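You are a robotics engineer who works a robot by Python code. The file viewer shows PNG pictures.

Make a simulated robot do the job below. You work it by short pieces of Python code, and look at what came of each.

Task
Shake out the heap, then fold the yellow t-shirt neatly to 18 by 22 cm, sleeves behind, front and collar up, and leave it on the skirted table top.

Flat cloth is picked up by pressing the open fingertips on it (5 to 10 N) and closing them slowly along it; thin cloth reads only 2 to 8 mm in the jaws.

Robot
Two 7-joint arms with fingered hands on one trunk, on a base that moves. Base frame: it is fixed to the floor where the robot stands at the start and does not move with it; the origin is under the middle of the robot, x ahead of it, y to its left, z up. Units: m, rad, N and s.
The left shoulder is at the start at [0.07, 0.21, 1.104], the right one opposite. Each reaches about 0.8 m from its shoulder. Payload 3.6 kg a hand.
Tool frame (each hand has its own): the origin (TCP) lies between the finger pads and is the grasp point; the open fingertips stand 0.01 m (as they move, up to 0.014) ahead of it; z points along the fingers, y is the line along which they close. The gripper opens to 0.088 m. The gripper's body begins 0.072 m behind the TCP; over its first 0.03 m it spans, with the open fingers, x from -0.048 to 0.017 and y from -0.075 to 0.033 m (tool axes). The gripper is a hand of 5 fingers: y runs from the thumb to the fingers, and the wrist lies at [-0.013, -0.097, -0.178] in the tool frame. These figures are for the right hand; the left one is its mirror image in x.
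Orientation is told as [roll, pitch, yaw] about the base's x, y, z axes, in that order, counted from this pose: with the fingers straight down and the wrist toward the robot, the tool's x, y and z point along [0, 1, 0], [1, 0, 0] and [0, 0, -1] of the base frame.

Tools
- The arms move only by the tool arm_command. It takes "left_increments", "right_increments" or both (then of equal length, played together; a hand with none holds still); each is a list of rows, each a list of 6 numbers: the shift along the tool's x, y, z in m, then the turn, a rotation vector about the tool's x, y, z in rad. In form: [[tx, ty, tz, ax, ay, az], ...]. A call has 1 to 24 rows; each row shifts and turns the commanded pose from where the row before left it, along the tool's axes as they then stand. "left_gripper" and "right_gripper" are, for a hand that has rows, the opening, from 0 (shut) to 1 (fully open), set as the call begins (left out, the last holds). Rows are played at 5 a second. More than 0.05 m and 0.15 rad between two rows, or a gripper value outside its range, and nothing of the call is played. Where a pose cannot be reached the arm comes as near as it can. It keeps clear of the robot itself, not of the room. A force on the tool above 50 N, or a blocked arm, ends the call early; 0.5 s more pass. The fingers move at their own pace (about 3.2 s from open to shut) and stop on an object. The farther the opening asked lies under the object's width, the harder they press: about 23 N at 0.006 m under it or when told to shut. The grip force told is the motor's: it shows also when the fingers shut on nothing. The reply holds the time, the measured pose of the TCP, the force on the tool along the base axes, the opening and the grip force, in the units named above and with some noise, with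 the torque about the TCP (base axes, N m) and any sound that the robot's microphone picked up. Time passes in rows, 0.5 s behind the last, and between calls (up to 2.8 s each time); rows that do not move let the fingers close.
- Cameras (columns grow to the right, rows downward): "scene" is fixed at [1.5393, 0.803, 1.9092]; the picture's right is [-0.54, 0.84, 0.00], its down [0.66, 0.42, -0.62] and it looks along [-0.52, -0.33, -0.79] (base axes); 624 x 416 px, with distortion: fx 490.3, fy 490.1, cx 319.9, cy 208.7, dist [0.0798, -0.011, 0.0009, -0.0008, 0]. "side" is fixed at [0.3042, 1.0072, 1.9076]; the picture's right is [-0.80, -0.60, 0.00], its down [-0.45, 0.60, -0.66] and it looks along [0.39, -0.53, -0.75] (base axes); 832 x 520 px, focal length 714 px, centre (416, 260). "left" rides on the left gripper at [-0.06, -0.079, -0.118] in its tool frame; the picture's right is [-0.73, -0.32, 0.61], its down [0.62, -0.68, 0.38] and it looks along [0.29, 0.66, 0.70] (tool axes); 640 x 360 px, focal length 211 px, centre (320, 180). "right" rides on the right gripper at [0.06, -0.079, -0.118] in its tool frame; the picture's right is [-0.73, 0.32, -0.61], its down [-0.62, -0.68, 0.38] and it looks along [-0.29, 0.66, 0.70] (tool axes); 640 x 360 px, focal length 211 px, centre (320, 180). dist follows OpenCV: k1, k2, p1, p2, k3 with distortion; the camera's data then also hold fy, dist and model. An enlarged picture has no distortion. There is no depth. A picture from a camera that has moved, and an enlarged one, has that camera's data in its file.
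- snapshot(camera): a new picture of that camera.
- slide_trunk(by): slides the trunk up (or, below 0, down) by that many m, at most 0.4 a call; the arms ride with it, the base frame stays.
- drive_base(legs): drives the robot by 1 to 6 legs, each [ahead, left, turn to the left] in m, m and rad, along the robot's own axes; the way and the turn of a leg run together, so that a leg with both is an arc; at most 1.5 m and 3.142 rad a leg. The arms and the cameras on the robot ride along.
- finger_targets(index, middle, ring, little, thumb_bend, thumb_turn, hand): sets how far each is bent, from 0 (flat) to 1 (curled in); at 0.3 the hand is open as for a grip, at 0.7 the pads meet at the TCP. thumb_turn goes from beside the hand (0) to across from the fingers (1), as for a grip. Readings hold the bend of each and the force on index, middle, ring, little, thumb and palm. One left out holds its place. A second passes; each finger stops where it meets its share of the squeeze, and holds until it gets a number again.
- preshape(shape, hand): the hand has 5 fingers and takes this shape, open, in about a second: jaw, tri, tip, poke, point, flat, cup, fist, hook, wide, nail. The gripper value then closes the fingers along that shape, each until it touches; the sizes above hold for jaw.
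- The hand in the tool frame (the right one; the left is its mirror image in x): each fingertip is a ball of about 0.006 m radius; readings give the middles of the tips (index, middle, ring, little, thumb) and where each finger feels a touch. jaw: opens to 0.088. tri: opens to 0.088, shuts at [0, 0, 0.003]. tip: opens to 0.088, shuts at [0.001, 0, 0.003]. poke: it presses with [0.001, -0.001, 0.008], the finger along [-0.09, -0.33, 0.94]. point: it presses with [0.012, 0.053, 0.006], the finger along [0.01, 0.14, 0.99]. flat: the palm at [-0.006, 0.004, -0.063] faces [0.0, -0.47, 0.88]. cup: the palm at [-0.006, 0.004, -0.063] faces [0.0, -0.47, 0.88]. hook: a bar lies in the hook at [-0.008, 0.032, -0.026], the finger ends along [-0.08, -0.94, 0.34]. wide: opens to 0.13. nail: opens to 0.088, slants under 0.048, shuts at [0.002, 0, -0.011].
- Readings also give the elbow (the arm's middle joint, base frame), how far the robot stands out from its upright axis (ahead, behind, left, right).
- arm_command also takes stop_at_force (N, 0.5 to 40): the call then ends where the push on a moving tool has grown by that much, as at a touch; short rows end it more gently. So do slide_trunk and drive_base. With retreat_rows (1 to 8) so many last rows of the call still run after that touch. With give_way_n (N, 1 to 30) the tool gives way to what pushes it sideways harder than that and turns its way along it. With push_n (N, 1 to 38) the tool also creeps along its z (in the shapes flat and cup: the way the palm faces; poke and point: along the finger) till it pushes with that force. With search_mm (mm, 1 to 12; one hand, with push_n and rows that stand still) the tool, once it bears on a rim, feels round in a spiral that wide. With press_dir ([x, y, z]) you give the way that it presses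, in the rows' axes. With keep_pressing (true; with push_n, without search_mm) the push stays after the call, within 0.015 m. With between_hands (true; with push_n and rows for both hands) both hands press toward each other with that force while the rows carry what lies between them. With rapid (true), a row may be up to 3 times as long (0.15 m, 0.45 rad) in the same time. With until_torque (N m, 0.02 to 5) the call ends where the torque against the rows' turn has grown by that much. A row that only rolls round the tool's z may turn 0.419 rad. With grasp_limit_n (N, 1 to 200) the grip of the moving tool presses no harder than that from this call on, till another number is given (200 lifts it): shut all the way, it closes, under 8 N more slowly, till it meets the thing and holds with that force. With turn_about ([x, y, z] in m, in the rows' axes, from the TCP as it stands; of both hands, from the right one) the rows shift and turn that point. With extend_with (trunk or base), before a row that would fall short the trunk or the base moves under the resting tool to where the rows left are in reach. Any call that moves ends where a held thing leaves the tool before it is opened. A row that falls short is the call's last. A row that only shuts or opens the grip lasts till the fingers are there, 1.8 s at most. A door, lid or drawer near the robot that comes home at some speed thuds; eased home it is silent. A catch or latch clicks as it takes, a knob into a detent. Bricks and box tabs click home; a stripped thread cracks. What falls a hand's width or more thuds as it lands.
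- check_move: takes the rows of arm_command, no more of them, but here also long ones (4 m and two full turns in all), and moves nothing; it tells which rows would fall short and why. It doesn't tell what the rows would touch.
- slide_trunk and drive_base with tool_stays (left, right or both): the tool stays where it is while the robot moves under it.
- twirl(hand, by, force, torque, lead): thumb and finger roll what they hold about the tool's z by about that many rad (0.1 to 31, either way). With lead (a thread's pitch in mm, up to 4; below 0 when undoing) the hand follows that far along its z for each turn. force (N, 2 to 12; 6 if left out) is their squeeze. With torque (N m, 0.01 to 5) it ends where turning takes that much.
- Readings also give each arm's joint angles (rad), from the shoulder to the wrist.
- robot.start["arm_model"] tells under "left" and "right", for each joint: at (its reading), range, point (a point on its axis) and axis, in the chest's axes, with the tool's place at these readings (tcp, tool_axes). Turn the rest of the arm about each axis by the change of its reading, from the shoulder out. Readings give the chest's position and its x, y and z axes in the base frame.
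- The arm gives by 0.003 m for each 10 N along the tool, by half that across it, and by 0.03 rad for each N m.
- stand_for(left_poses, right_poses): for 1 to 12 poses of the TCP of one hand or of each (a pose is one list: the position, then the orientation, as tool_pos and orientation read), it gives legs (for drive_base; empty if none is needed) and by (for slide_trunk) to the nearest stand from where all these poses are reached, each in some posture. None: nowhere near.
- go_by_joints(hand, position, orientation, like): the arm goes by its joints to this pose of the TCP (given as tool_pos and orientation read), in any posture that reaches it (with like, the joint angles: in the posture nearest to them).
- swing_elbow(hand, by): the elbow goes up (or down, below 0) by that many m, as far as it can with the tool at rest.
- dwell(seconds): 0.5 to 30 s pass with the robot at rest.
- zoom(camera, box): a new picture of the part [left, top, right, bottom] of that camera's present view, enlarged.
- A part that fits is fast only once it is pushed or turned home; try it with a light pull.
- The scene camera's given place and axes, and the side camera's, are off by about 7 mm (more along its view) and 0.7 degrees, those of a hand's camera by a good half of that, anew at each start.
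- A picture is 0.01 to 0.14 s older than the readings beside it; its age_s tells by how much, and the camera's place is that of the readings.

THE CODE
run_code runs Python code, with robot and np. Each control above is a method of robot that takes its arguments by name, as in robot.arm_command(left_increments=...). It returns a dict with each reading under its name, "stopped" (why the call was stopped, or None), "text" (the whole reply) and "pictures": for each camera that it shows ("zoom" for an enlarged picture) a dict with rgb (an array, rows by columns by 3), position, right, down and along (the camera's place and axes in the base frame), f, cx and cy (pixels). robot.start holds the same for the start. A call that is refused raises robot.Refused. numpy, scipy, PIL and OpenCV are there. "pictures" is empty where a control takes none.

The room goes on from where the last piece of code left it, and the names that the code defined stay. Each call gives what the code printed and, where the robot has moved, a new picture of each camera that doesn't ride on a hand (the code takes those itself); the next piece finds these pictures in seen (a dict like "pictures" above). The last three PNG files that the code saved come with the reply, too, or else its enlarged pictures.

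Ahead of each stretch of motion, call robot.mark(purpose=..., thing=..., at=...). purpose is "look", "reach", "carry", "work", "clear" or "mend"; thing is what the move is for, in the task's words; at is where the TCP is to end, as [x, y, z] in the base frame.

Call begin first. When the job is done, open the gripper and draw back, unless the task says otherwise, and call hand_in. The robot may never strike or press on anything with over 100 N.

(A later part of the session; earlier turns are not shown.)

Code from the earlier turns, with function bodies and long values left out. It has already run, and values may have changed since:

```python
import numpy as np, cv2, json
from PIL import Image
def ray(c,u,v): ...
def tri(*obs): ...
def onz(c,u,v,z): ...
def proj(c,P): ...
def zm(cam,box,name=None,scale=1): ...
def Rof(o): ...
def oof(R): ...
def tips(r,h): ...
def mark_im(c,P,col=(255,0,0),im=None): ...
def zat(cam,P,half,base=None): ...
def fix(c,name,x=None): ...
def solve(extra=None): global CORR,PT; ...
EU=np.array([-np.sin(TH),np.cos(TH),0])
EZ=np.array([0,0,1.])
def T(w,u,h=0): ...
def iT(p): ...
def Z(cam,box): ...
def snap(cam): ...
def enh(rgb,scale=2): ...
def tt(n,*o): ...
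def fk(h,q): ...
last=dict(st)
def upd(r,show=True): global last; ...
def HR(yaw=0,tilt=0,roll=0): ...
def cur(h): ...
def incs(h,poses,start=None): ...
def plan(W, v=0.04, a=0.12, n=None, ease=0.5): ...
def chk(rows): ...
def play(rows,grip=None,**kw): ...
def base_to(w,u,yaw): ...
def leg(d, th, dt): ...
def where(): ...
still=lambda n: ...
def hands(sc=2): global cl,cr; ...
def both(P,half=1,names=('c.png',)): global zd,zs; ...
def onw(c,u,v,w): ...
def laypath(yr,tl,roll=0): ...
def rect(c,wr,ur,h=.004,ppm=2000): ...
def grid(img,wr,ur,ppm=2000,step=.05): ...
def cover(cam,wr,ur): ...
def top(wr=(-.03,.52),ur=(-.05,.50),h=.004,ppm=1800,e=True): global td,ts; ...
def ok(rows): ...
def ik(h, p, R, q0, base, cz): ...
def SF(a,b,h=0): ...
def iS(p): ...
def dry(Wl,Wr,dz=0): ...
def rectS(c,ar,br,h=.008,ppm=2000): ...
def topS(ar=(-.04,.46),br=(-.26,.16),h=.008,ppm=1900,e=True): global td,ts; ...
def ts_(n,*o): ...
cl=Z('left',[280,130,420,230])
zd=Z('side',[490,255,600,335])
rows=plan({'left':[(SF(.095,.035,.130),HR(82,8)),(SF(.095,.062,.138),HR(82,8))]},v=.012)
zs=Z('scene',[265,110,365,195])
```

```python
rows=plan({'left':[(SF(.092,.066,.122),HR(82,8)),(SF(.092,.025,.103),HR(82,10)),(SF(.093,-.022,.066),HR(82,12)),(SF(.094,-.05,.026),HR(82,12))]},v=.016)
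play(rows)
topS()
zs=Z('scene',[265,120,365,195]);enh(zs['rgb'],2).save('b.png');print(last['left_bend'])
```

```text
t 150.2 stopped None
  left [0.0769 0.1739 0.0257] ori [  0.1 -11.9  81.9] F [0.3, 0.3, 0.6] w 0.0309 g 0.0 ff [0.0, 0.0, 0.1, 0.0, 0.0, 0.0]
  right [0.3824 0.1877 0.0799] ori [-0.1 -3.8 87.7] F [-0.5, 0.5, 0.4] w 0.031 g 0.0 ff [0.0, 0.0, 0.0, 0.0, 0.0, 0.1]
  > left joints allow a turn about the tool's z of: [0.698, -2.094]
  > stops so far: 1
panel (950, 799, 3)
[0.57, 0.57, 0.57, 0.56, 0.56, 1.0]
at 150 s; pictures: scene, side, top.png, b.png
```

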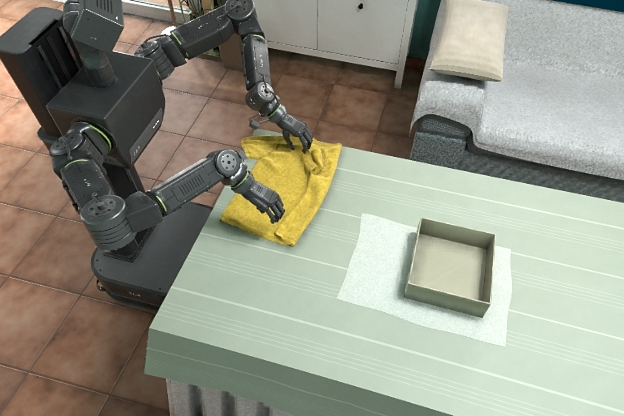

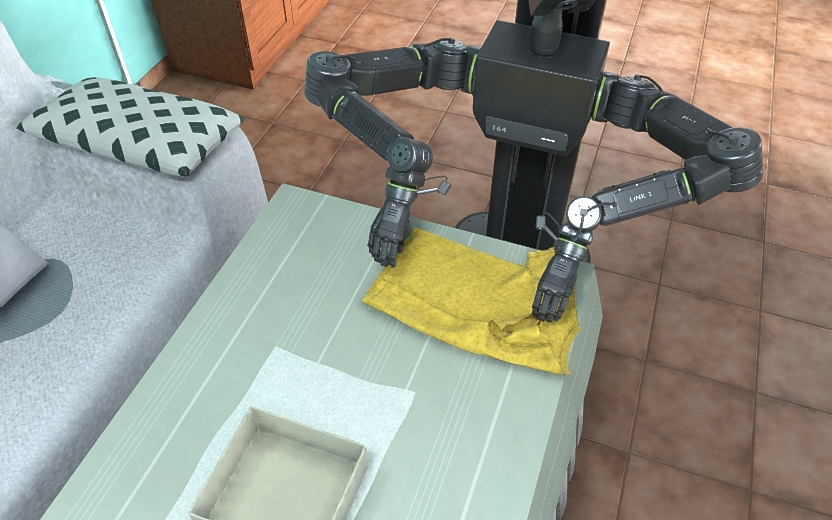

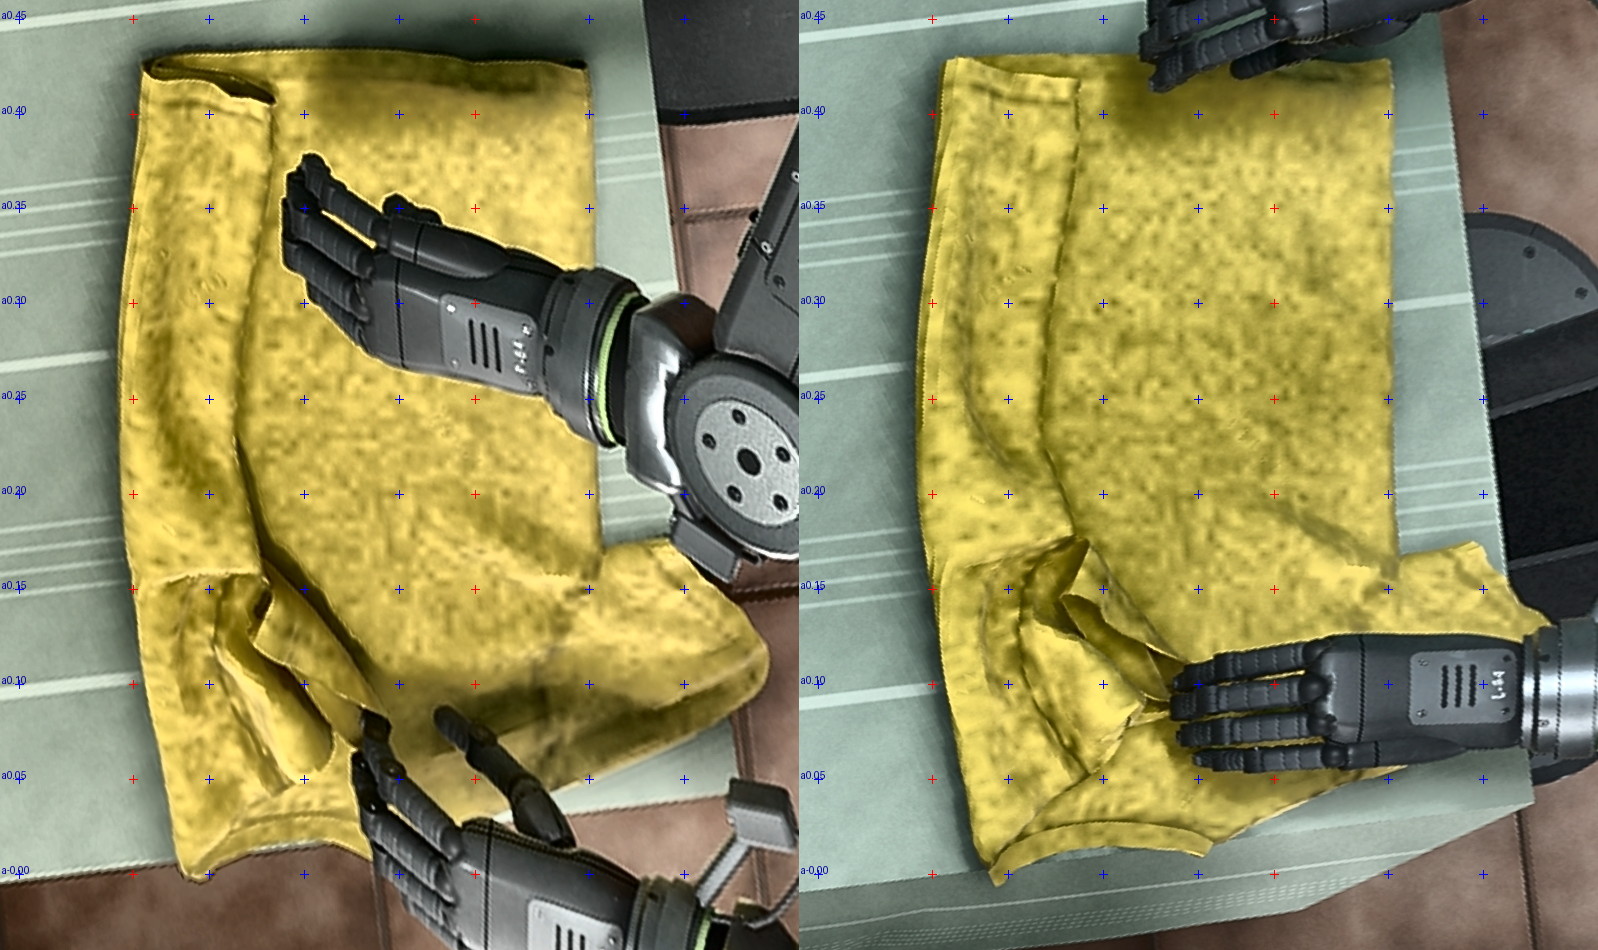

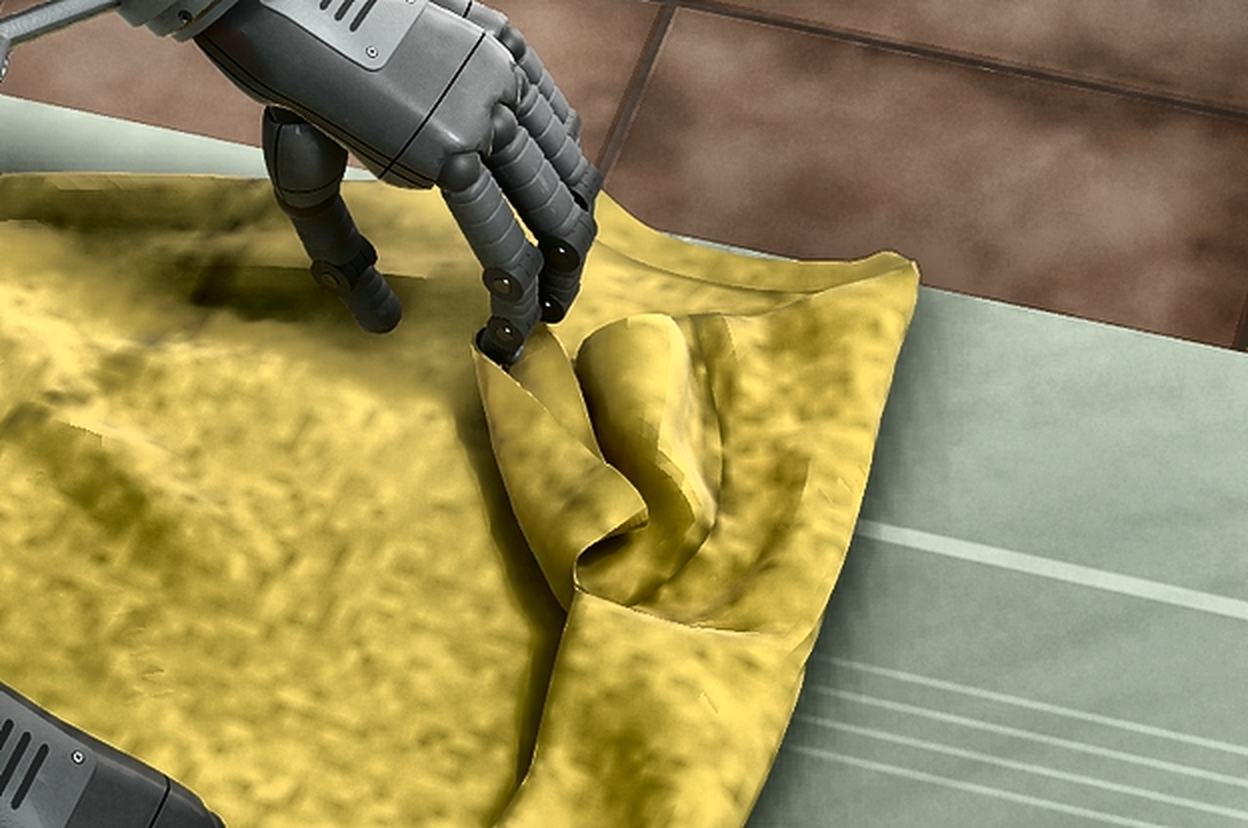

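```python
rows=plan({'left':[(SF(.092,-.072,.023),HR(82,20))]},v=.01)
play(rows)
robot.mark(purpose='clear',thing='yellow t-shirt sleeve',at=list(map(float,SF(.10,-.085,.07))))
r=upd(robot.finger_targets(middle=.74,ring=.74,little=.74,hand='left'))
print(last['left_fingertips'])
cl=Z('left',[280,130,420,230]);enh(cl['rgb'],2).save('a.png')
zs=Z('scene',[265,120,365,195]);enh(zs['rgb'],2).save('b.png')
```

```text
t 151.3 stopped None
  left [0.0722 0.1529 0.0231] ori [ -0.3 -20.   82.1] F [0.0, 0.3, 0.3] w 0.0309 g 0.1 ff [0.0, 0.0, 0.0, 0.1, 0.0, 0.0]
  right [0.3823 0.1876 0.0799] ori [-0.1 -3.8 87.7] F [-0.6, 0.7, 0.4] w 0.031 g 0.0 ff [0.0, 0.0, 0.0, 0.0, 0.0, 0.0]
  > left joints allow a turn about the tool's z of: [0.698, -1.571]
  > stops so far: 1
t 152.6 stopped None
  left [0.0721 0.1528 0.0229] ori [ -0.3 -19.9  82.1] F [-0.1, 0.6, 0.5] w 0.0274 g 0.1 ff [0.1, 0.0, 0.1, 0.1, 0.0, 0.0]
  right [0.3823 0.1876 0.0799] ori [-0.1 -3.8 87.7] F [-0.7, 0.5, 0.5] w 0.031 g 0.0 ff [0.0, 0.0, 0.0, 0.0, 0.0, 0.1]
  > stops so far: 1
[[-0.0054, 0.0198, 0.0034], [0.0086, -0.0011, -0.0026], [0.0214, -0.0007, -0.0055], [0.0335, 0.0007, -0.0141], [-0.0002, -0.0217, 0.0026]]
at 153 s; pictures: scene, side, a.png, b.png
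```

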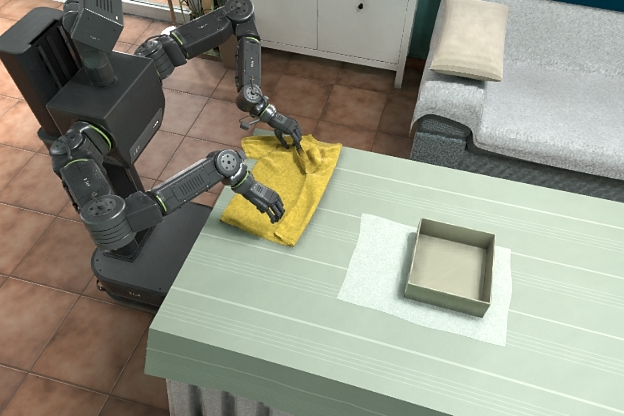

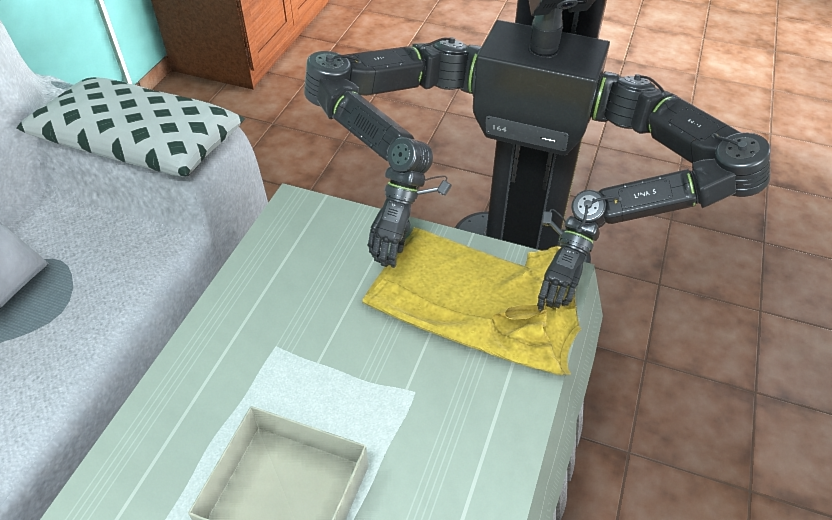

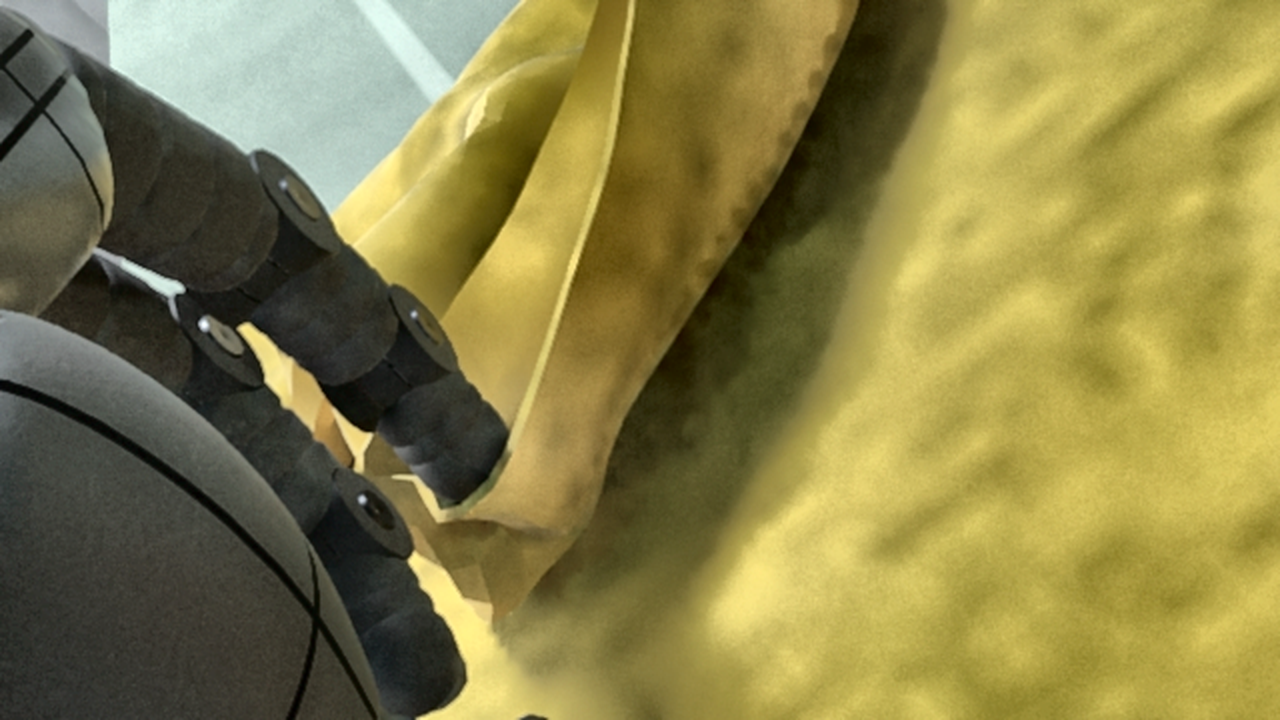

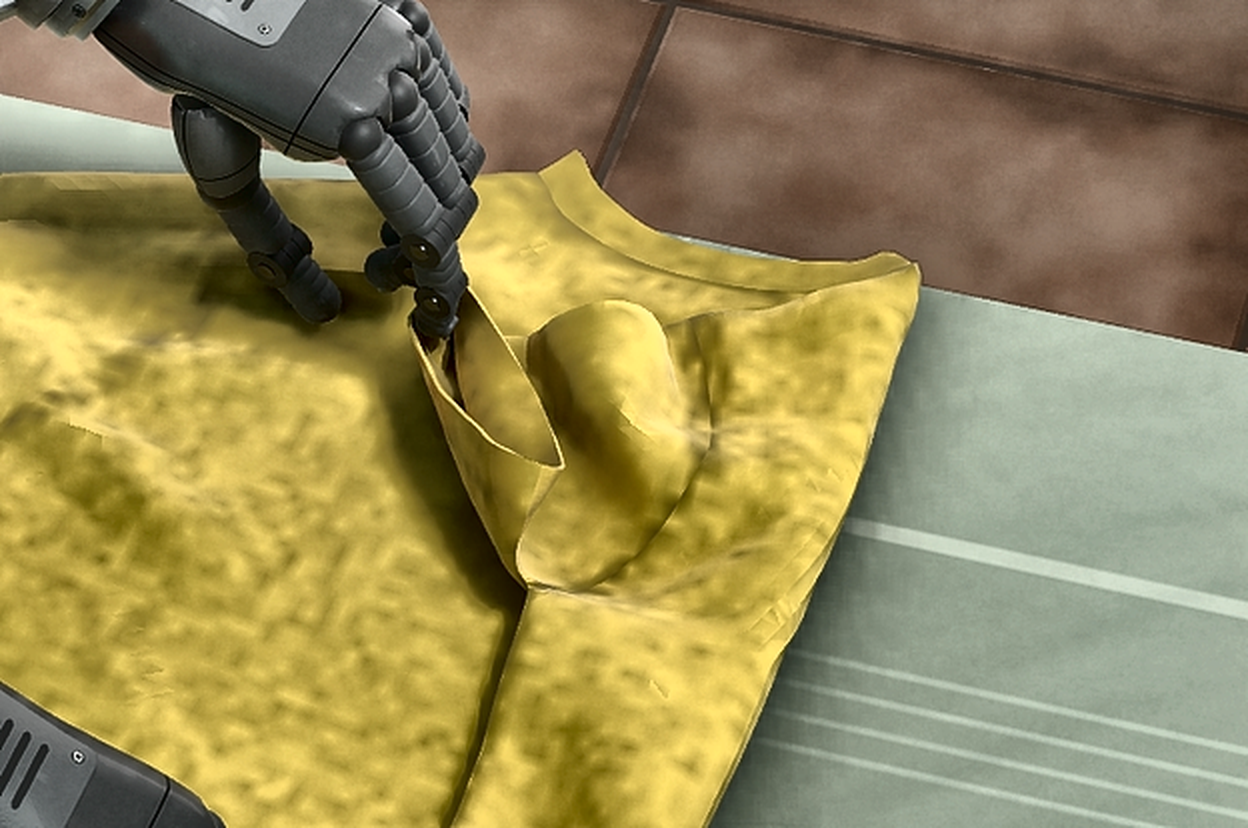

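```python
rows=plan({'left':[(SF(.095,-.072,.05),HR(82,18))]},v=.012)
play(rows)
cl=Z('left',[260,110,460,260]);enh(cl['rgb'],2).save('a.png')
zs=Z('scene',[265,115,365,195]);enh(zs['rgb'],2).save('b.png')
```

```text
t 154.0 stopped None
  left [0.0763 0.1515 0.05  ] ori [ -0.1 -18.2  82. ] F [0.0, 0.2, 0.3] w 0.0274 g 0.1 ff [0.1, 0.0, 0.0, 0.0, 0.0, 0.0]
  right [0.3823 0.1876 0.0799] ori [-0.1 -3.8 87.7] F [-0.2, 0.5, 0.4] w 0.031 g 0.1 ff [0.0, 0.0, 0.0, 0.0, 0.0, 0.0]
  > left joints allow a turn about the tool's z of: [0.698, -1.92]
  > stops so far: 1
at 154 s; pictures: scene, side, a.png, b.png
```

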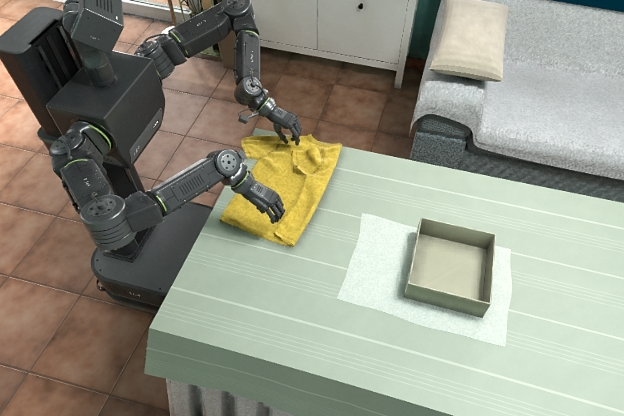

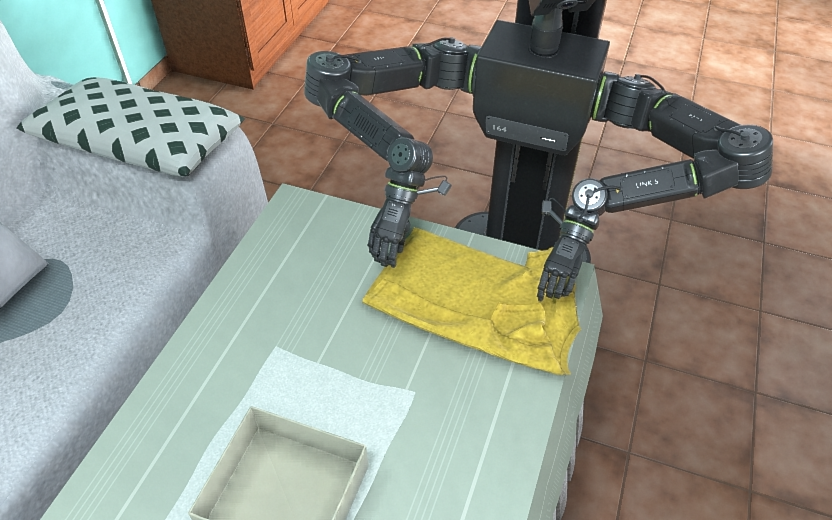

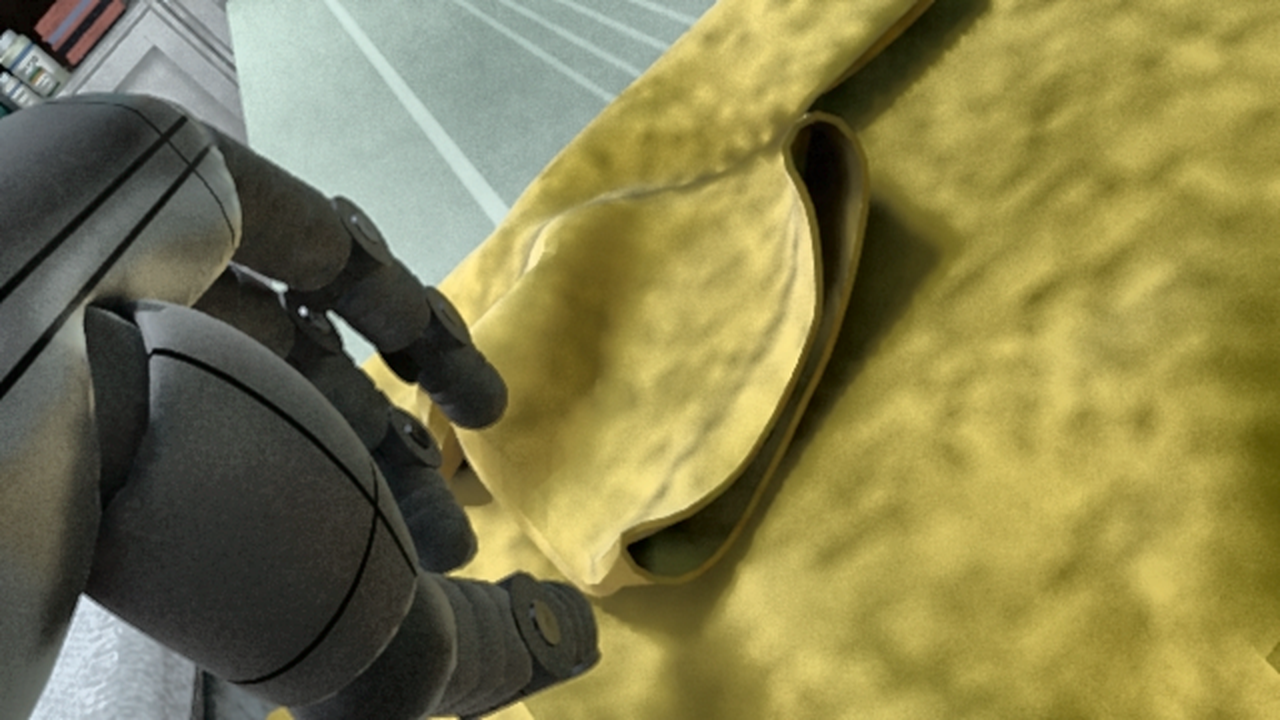

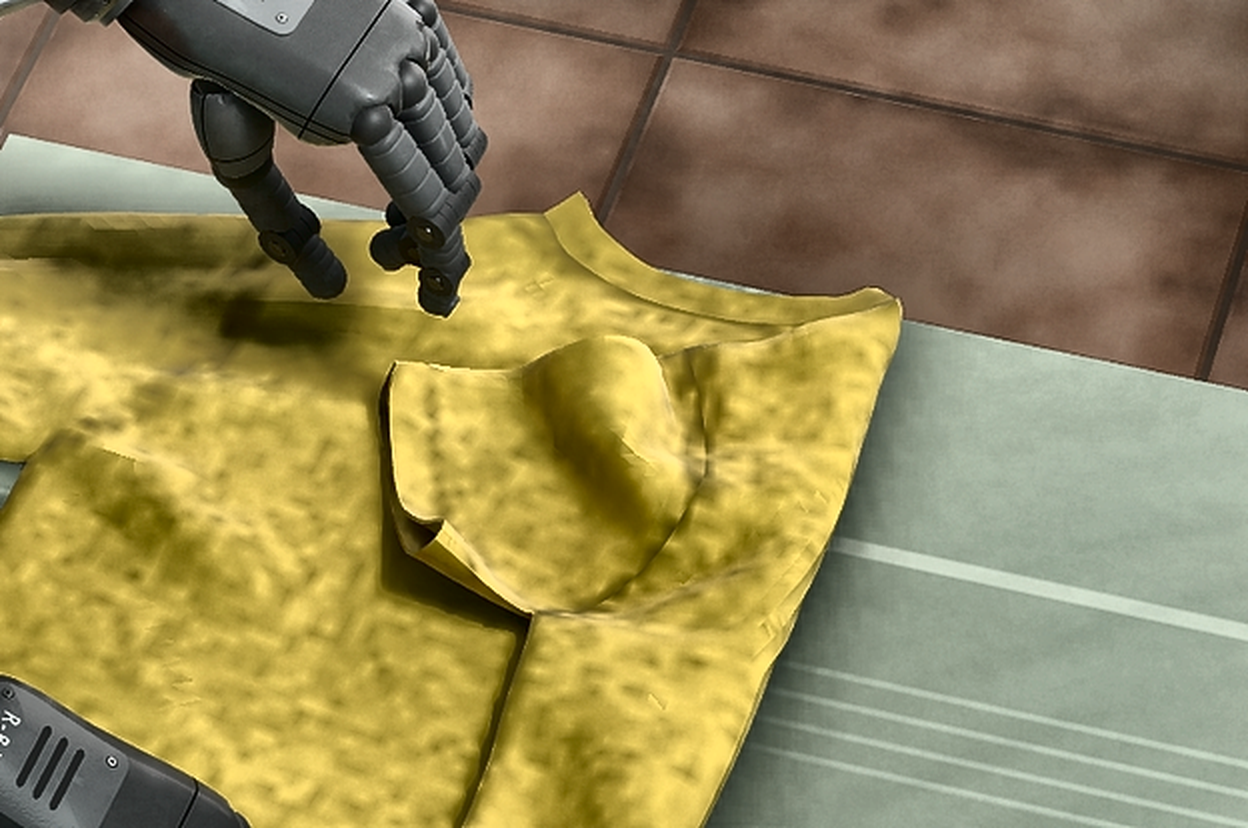

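```python
topS()
zs=Z('scene',[225,122,295,172]);enh(zs['rgb'],2).save('b.png')
zd=Z('side',[500,225,600,290]);enh(zd['rgb'],1.5).save('a.png')
```

```text
panel (950, 799, 3)
at 154 s; pictures: top.png, b.png, a.png
```

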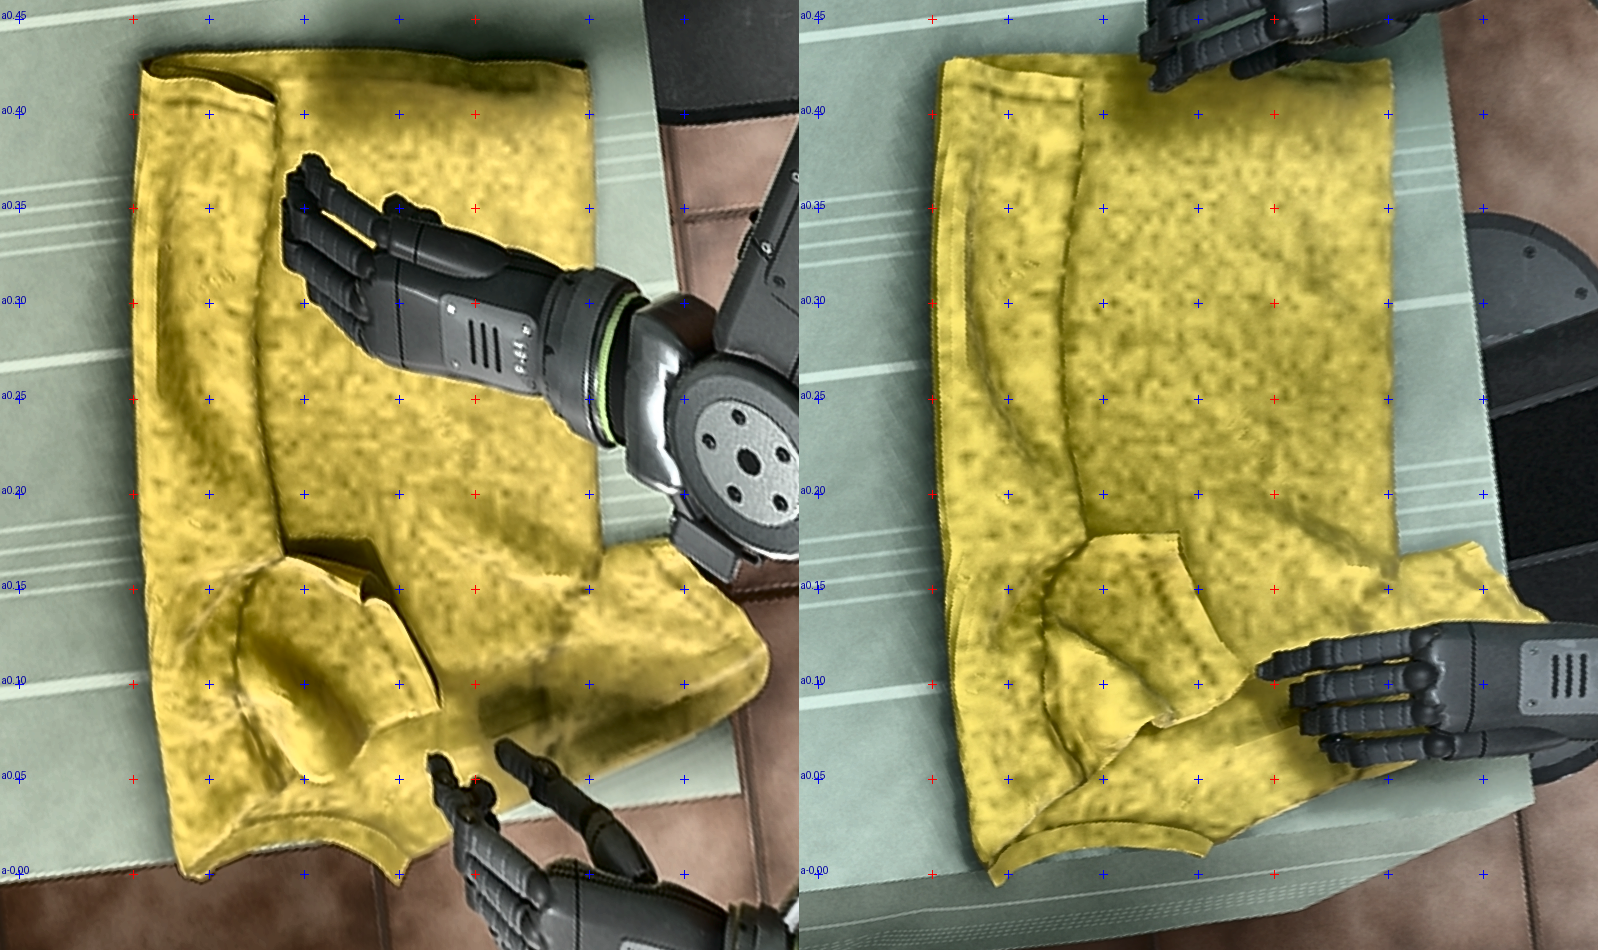

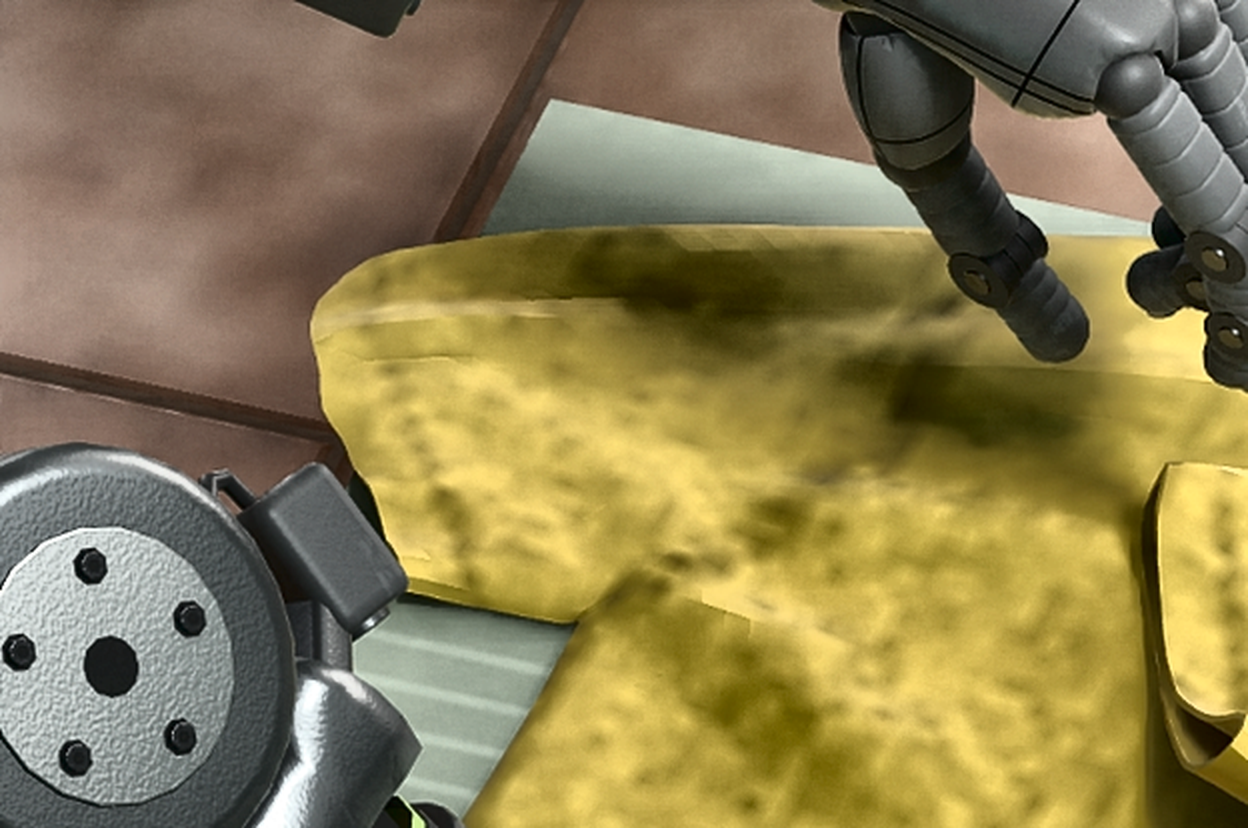

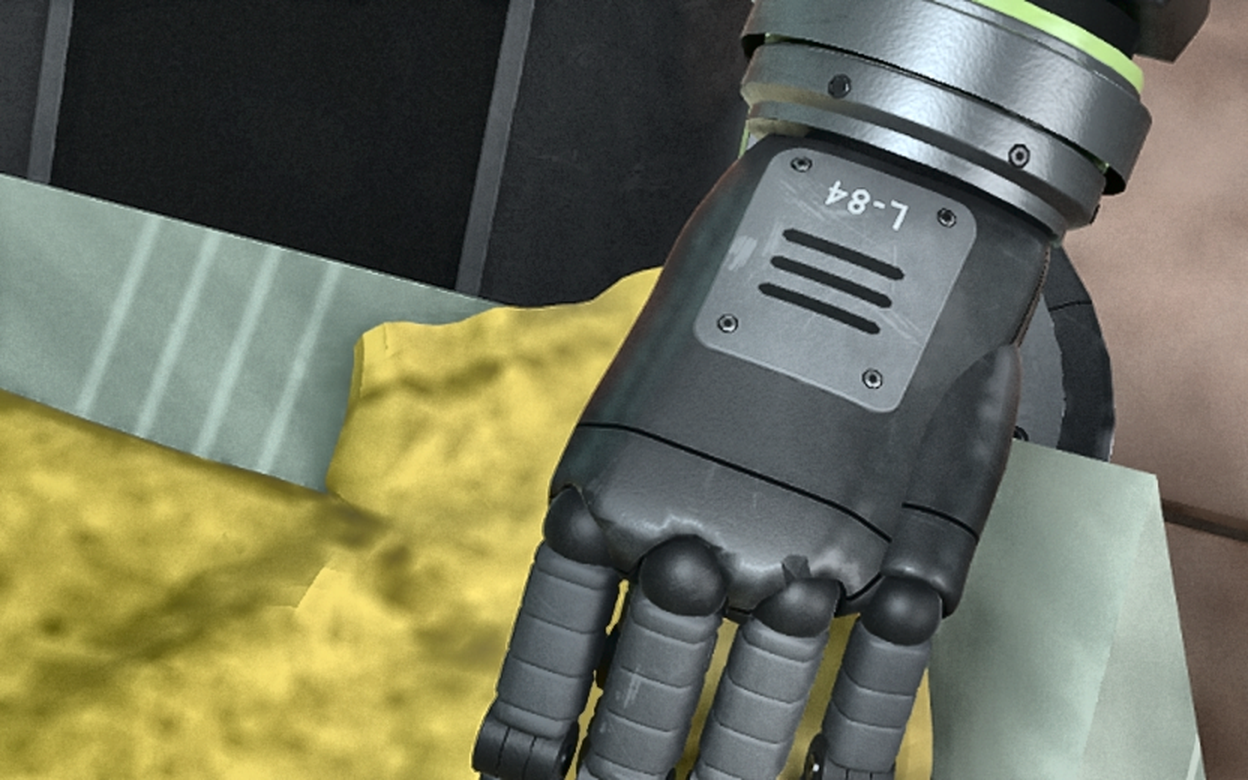

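```python
print(iT(SF(.108,-.228)),iT(SF(.40,-.15)))
def nearW(t0=35,yl=83,yr=83):
    Wl=[(SF(.10,-.18,.07),HR(yl,t0*.8)),(SF(.108,-.235,.04),HR(yl,t0)),(SF(.108,-.228,.008),HR(yl,t0)),(SF(.105,-.19,.085),HR(yl,t0*.7)),(SF(.102,-.09,.14),HR(83,8)),(SF(.102,0,.10),HR(83,-6)),(SF(.102,.04,.035),HR(83,-12))]
    Wr=[(SF(.40,-.09,.07),HR(86,5)),(SF(.40,-.15,.04),HR(yr,5)),(SF(.40,-.15,.009),HR(yr,5)),(SF(.40,-.135,.035),HR(yr,3)),(SF(.40,-.095,.052),HR(yr,-4)),(SF(.40,-.062,.042),HR(yr,-10)),(SF(.40,-.048,.022),HR(yr,-14))]
    return Wl,Wr
def dry2(Wl,Wr,off):
    rows={'left':incs('left',[(p+off,R) for p,R in Wl]),'right':incs('right',[(p+off,R) for p,R in Wr])}
    return robot.check_move(left_increments=rows['left'],right_increments=rows['right'])['text'].split('\nleft fingertips')[0][:330]
for back,up in [(0,.15),(0,.22),(.05,.10),(.05,.16),(.08,.08)]:
    for t0,yl in [(35,83),(25,70)]:
        print(back,up,t0,yl,dry2(*nearW(t0,yl),back*EU-up*EZ))
```

```text
[ 0.0694 -0.0045  0.    ] [0.3687 0.0374 0.    ]
0 0.15 35 83 left hand would fall short: row 4 (row 4: joint 4 at its end (1 is at the shoulder); short by 0.011 m and 0.017 rad; another posture of the arm reaches the last pose; with extend_with the robot looks for a place from which the rows are in reach)
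0 0.15 25 70 every row is in reach
0 0.22 35 83 right hand would fall short: row 3 (row 3: joint 3, 5 at its end (1 is at the shoulder); short by 0.011 m and 0.017 rad; another posture of the arm reaches the last pose; with extend_with the robot looks for a place from which the rows are in reach)
0 0.22 25 70 right hand would fall short: row 3 (row 3: joint 3, 5 at its end (1 is at the shoulder); short by 0.011 m and 0.017 rad; another posture of the arm reaches the last pose; with extend_with the robot looks for a place from which the rows are in reach)
0.05 0.1 35 83 every row is in reach
0.05 0.1 25 70 every row is in reach
0.05 0.16 35 83 every row is in reach
0.05 0.16 25 70 every row is in reach
0.08 0.08 35 83 every row is in reach
0.08 0.08 25 70 every row is in reach
at 154 s; pictures: scene, side
```

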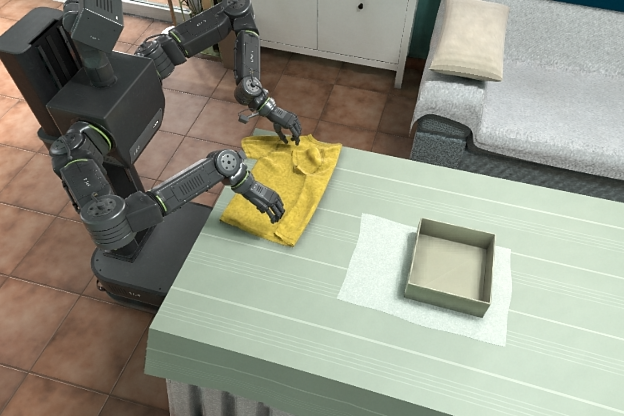

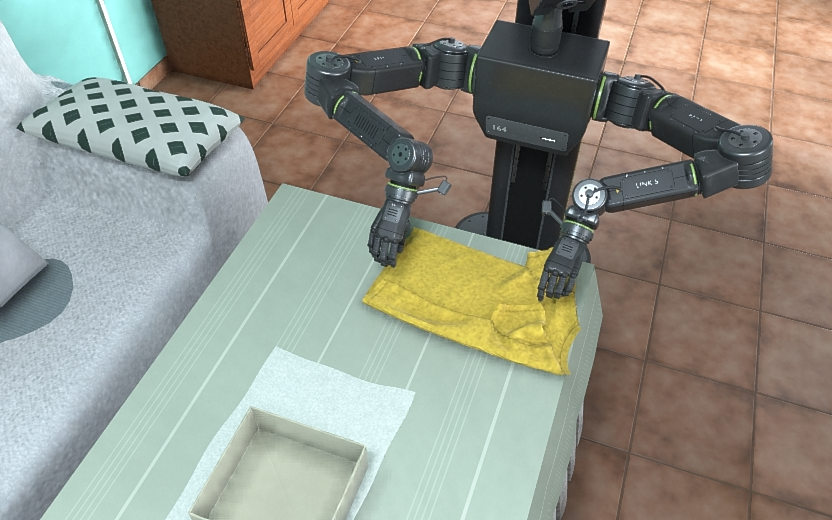

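```python
robot.mark(purpose='reach',thing='yellow t-shirt near sleeve and hem',at=list(map(float,SF(.108,-.228,.01))))
r=upd(robot.slide_trunk(by=.10),False)
r=upd(robot.drive_base(legs=[[-.07,0,0]]),False);where()
rows=plan({'left':[(SF(.103,-.215,.11),HR(82,26)),(SF(.108,-.245,.055),HR(81,32))],'right':[(SF(.40,-.125,.11),HR(85,5)),(SF(.40,-.150,.045),HR(83,5))]},v=.035)
if ok(rows):
    play(rows,{'left':.55,'right':.32})
    print(last['left_fingertips'],last['left_elbow'],last['right_elbow'])
    cl=Z('left',[240,120,480,300]);cr=Z('right',[160,120,400,300])
    enh(cl['rgb'],2).save('a.png');enh(cr['rgb'],2).save('b.png')
    zs=Z('scene',[215,112,285,172]);zd=Z('side',[500,205,600,290])
    Image.fromarray(np.hstack([np.array(enh(zd['rgb'],1))[:414],np.array(enh(zs['rgb'],1))[:414]])).save('c.png')
else: chk(rows)
```

```text
base [ 0.2263 -0.4482] 89.6 chest z 1.0677 [-0.604, 0.336]
6 rows: left hand would fall short: row 4, 5 (row 4: joint 4 at its end (1 is at the shoulder); short by 0.019 m and 0.035 rad; another posture of the arm reaches the last pose; with extend_with the robot looks for a place from which the rows are in reach)
left fingertips at the last pose, as now bent (base frame): [[0.669, -0.013, 0.822], [0.658, -0.035, 0.816], [0.645, -0.039, 0.818], [0.634, -0.043, 0.826], [0.669, -0.049, 0.8]]
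right fingertips at the last pose, as now bent (base frame): [[0.93, 0.13, 0.803], [0.943, 0.133, 0.803], [0.958, 0.135, 0.806], [0.97, 0.138, 0.816], [0.942, 0.089, 0.8]]
at 158 s; pictures: scene, side
```

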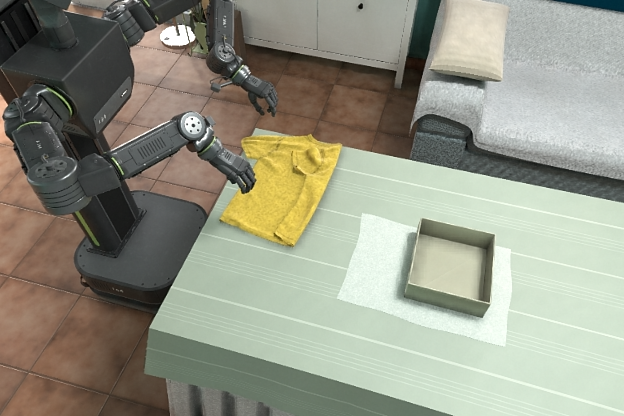

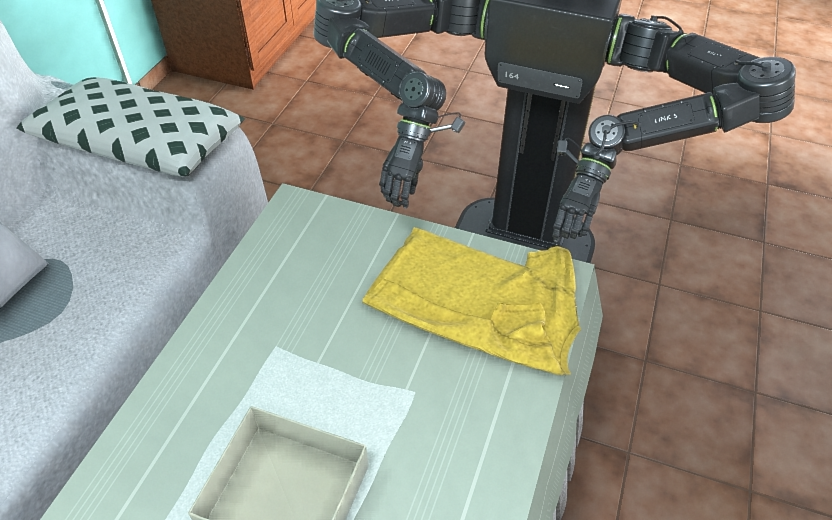

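```python
zs=Z('scene',[225,122,295,172]);enh(zs['rgb'],2).save('b.png')
zd=Z('side',[500,225,600,290]);enh(zd['rgb'],1.5).save('a.png')
cl=Z('left',[300,170,520,330]);enh(cl['rgb'],2).save('c.png')
for tl in (32,26):
    rows=plan({'left':[(SF(.103,-.20,.07),HR(82,20)),(SF(.108,-.24,.045),HR(81,tl))],'right':[(SF(.40,-.13,.09),HR(85,5)),(SF(.40,-.150,.04),HR(83,5))]},v=.035)
    print(tl,ok(rows))
```

```text
32 True
26 True
at 158 s; pictures: scene, side, b.png, a.png, c.png
```

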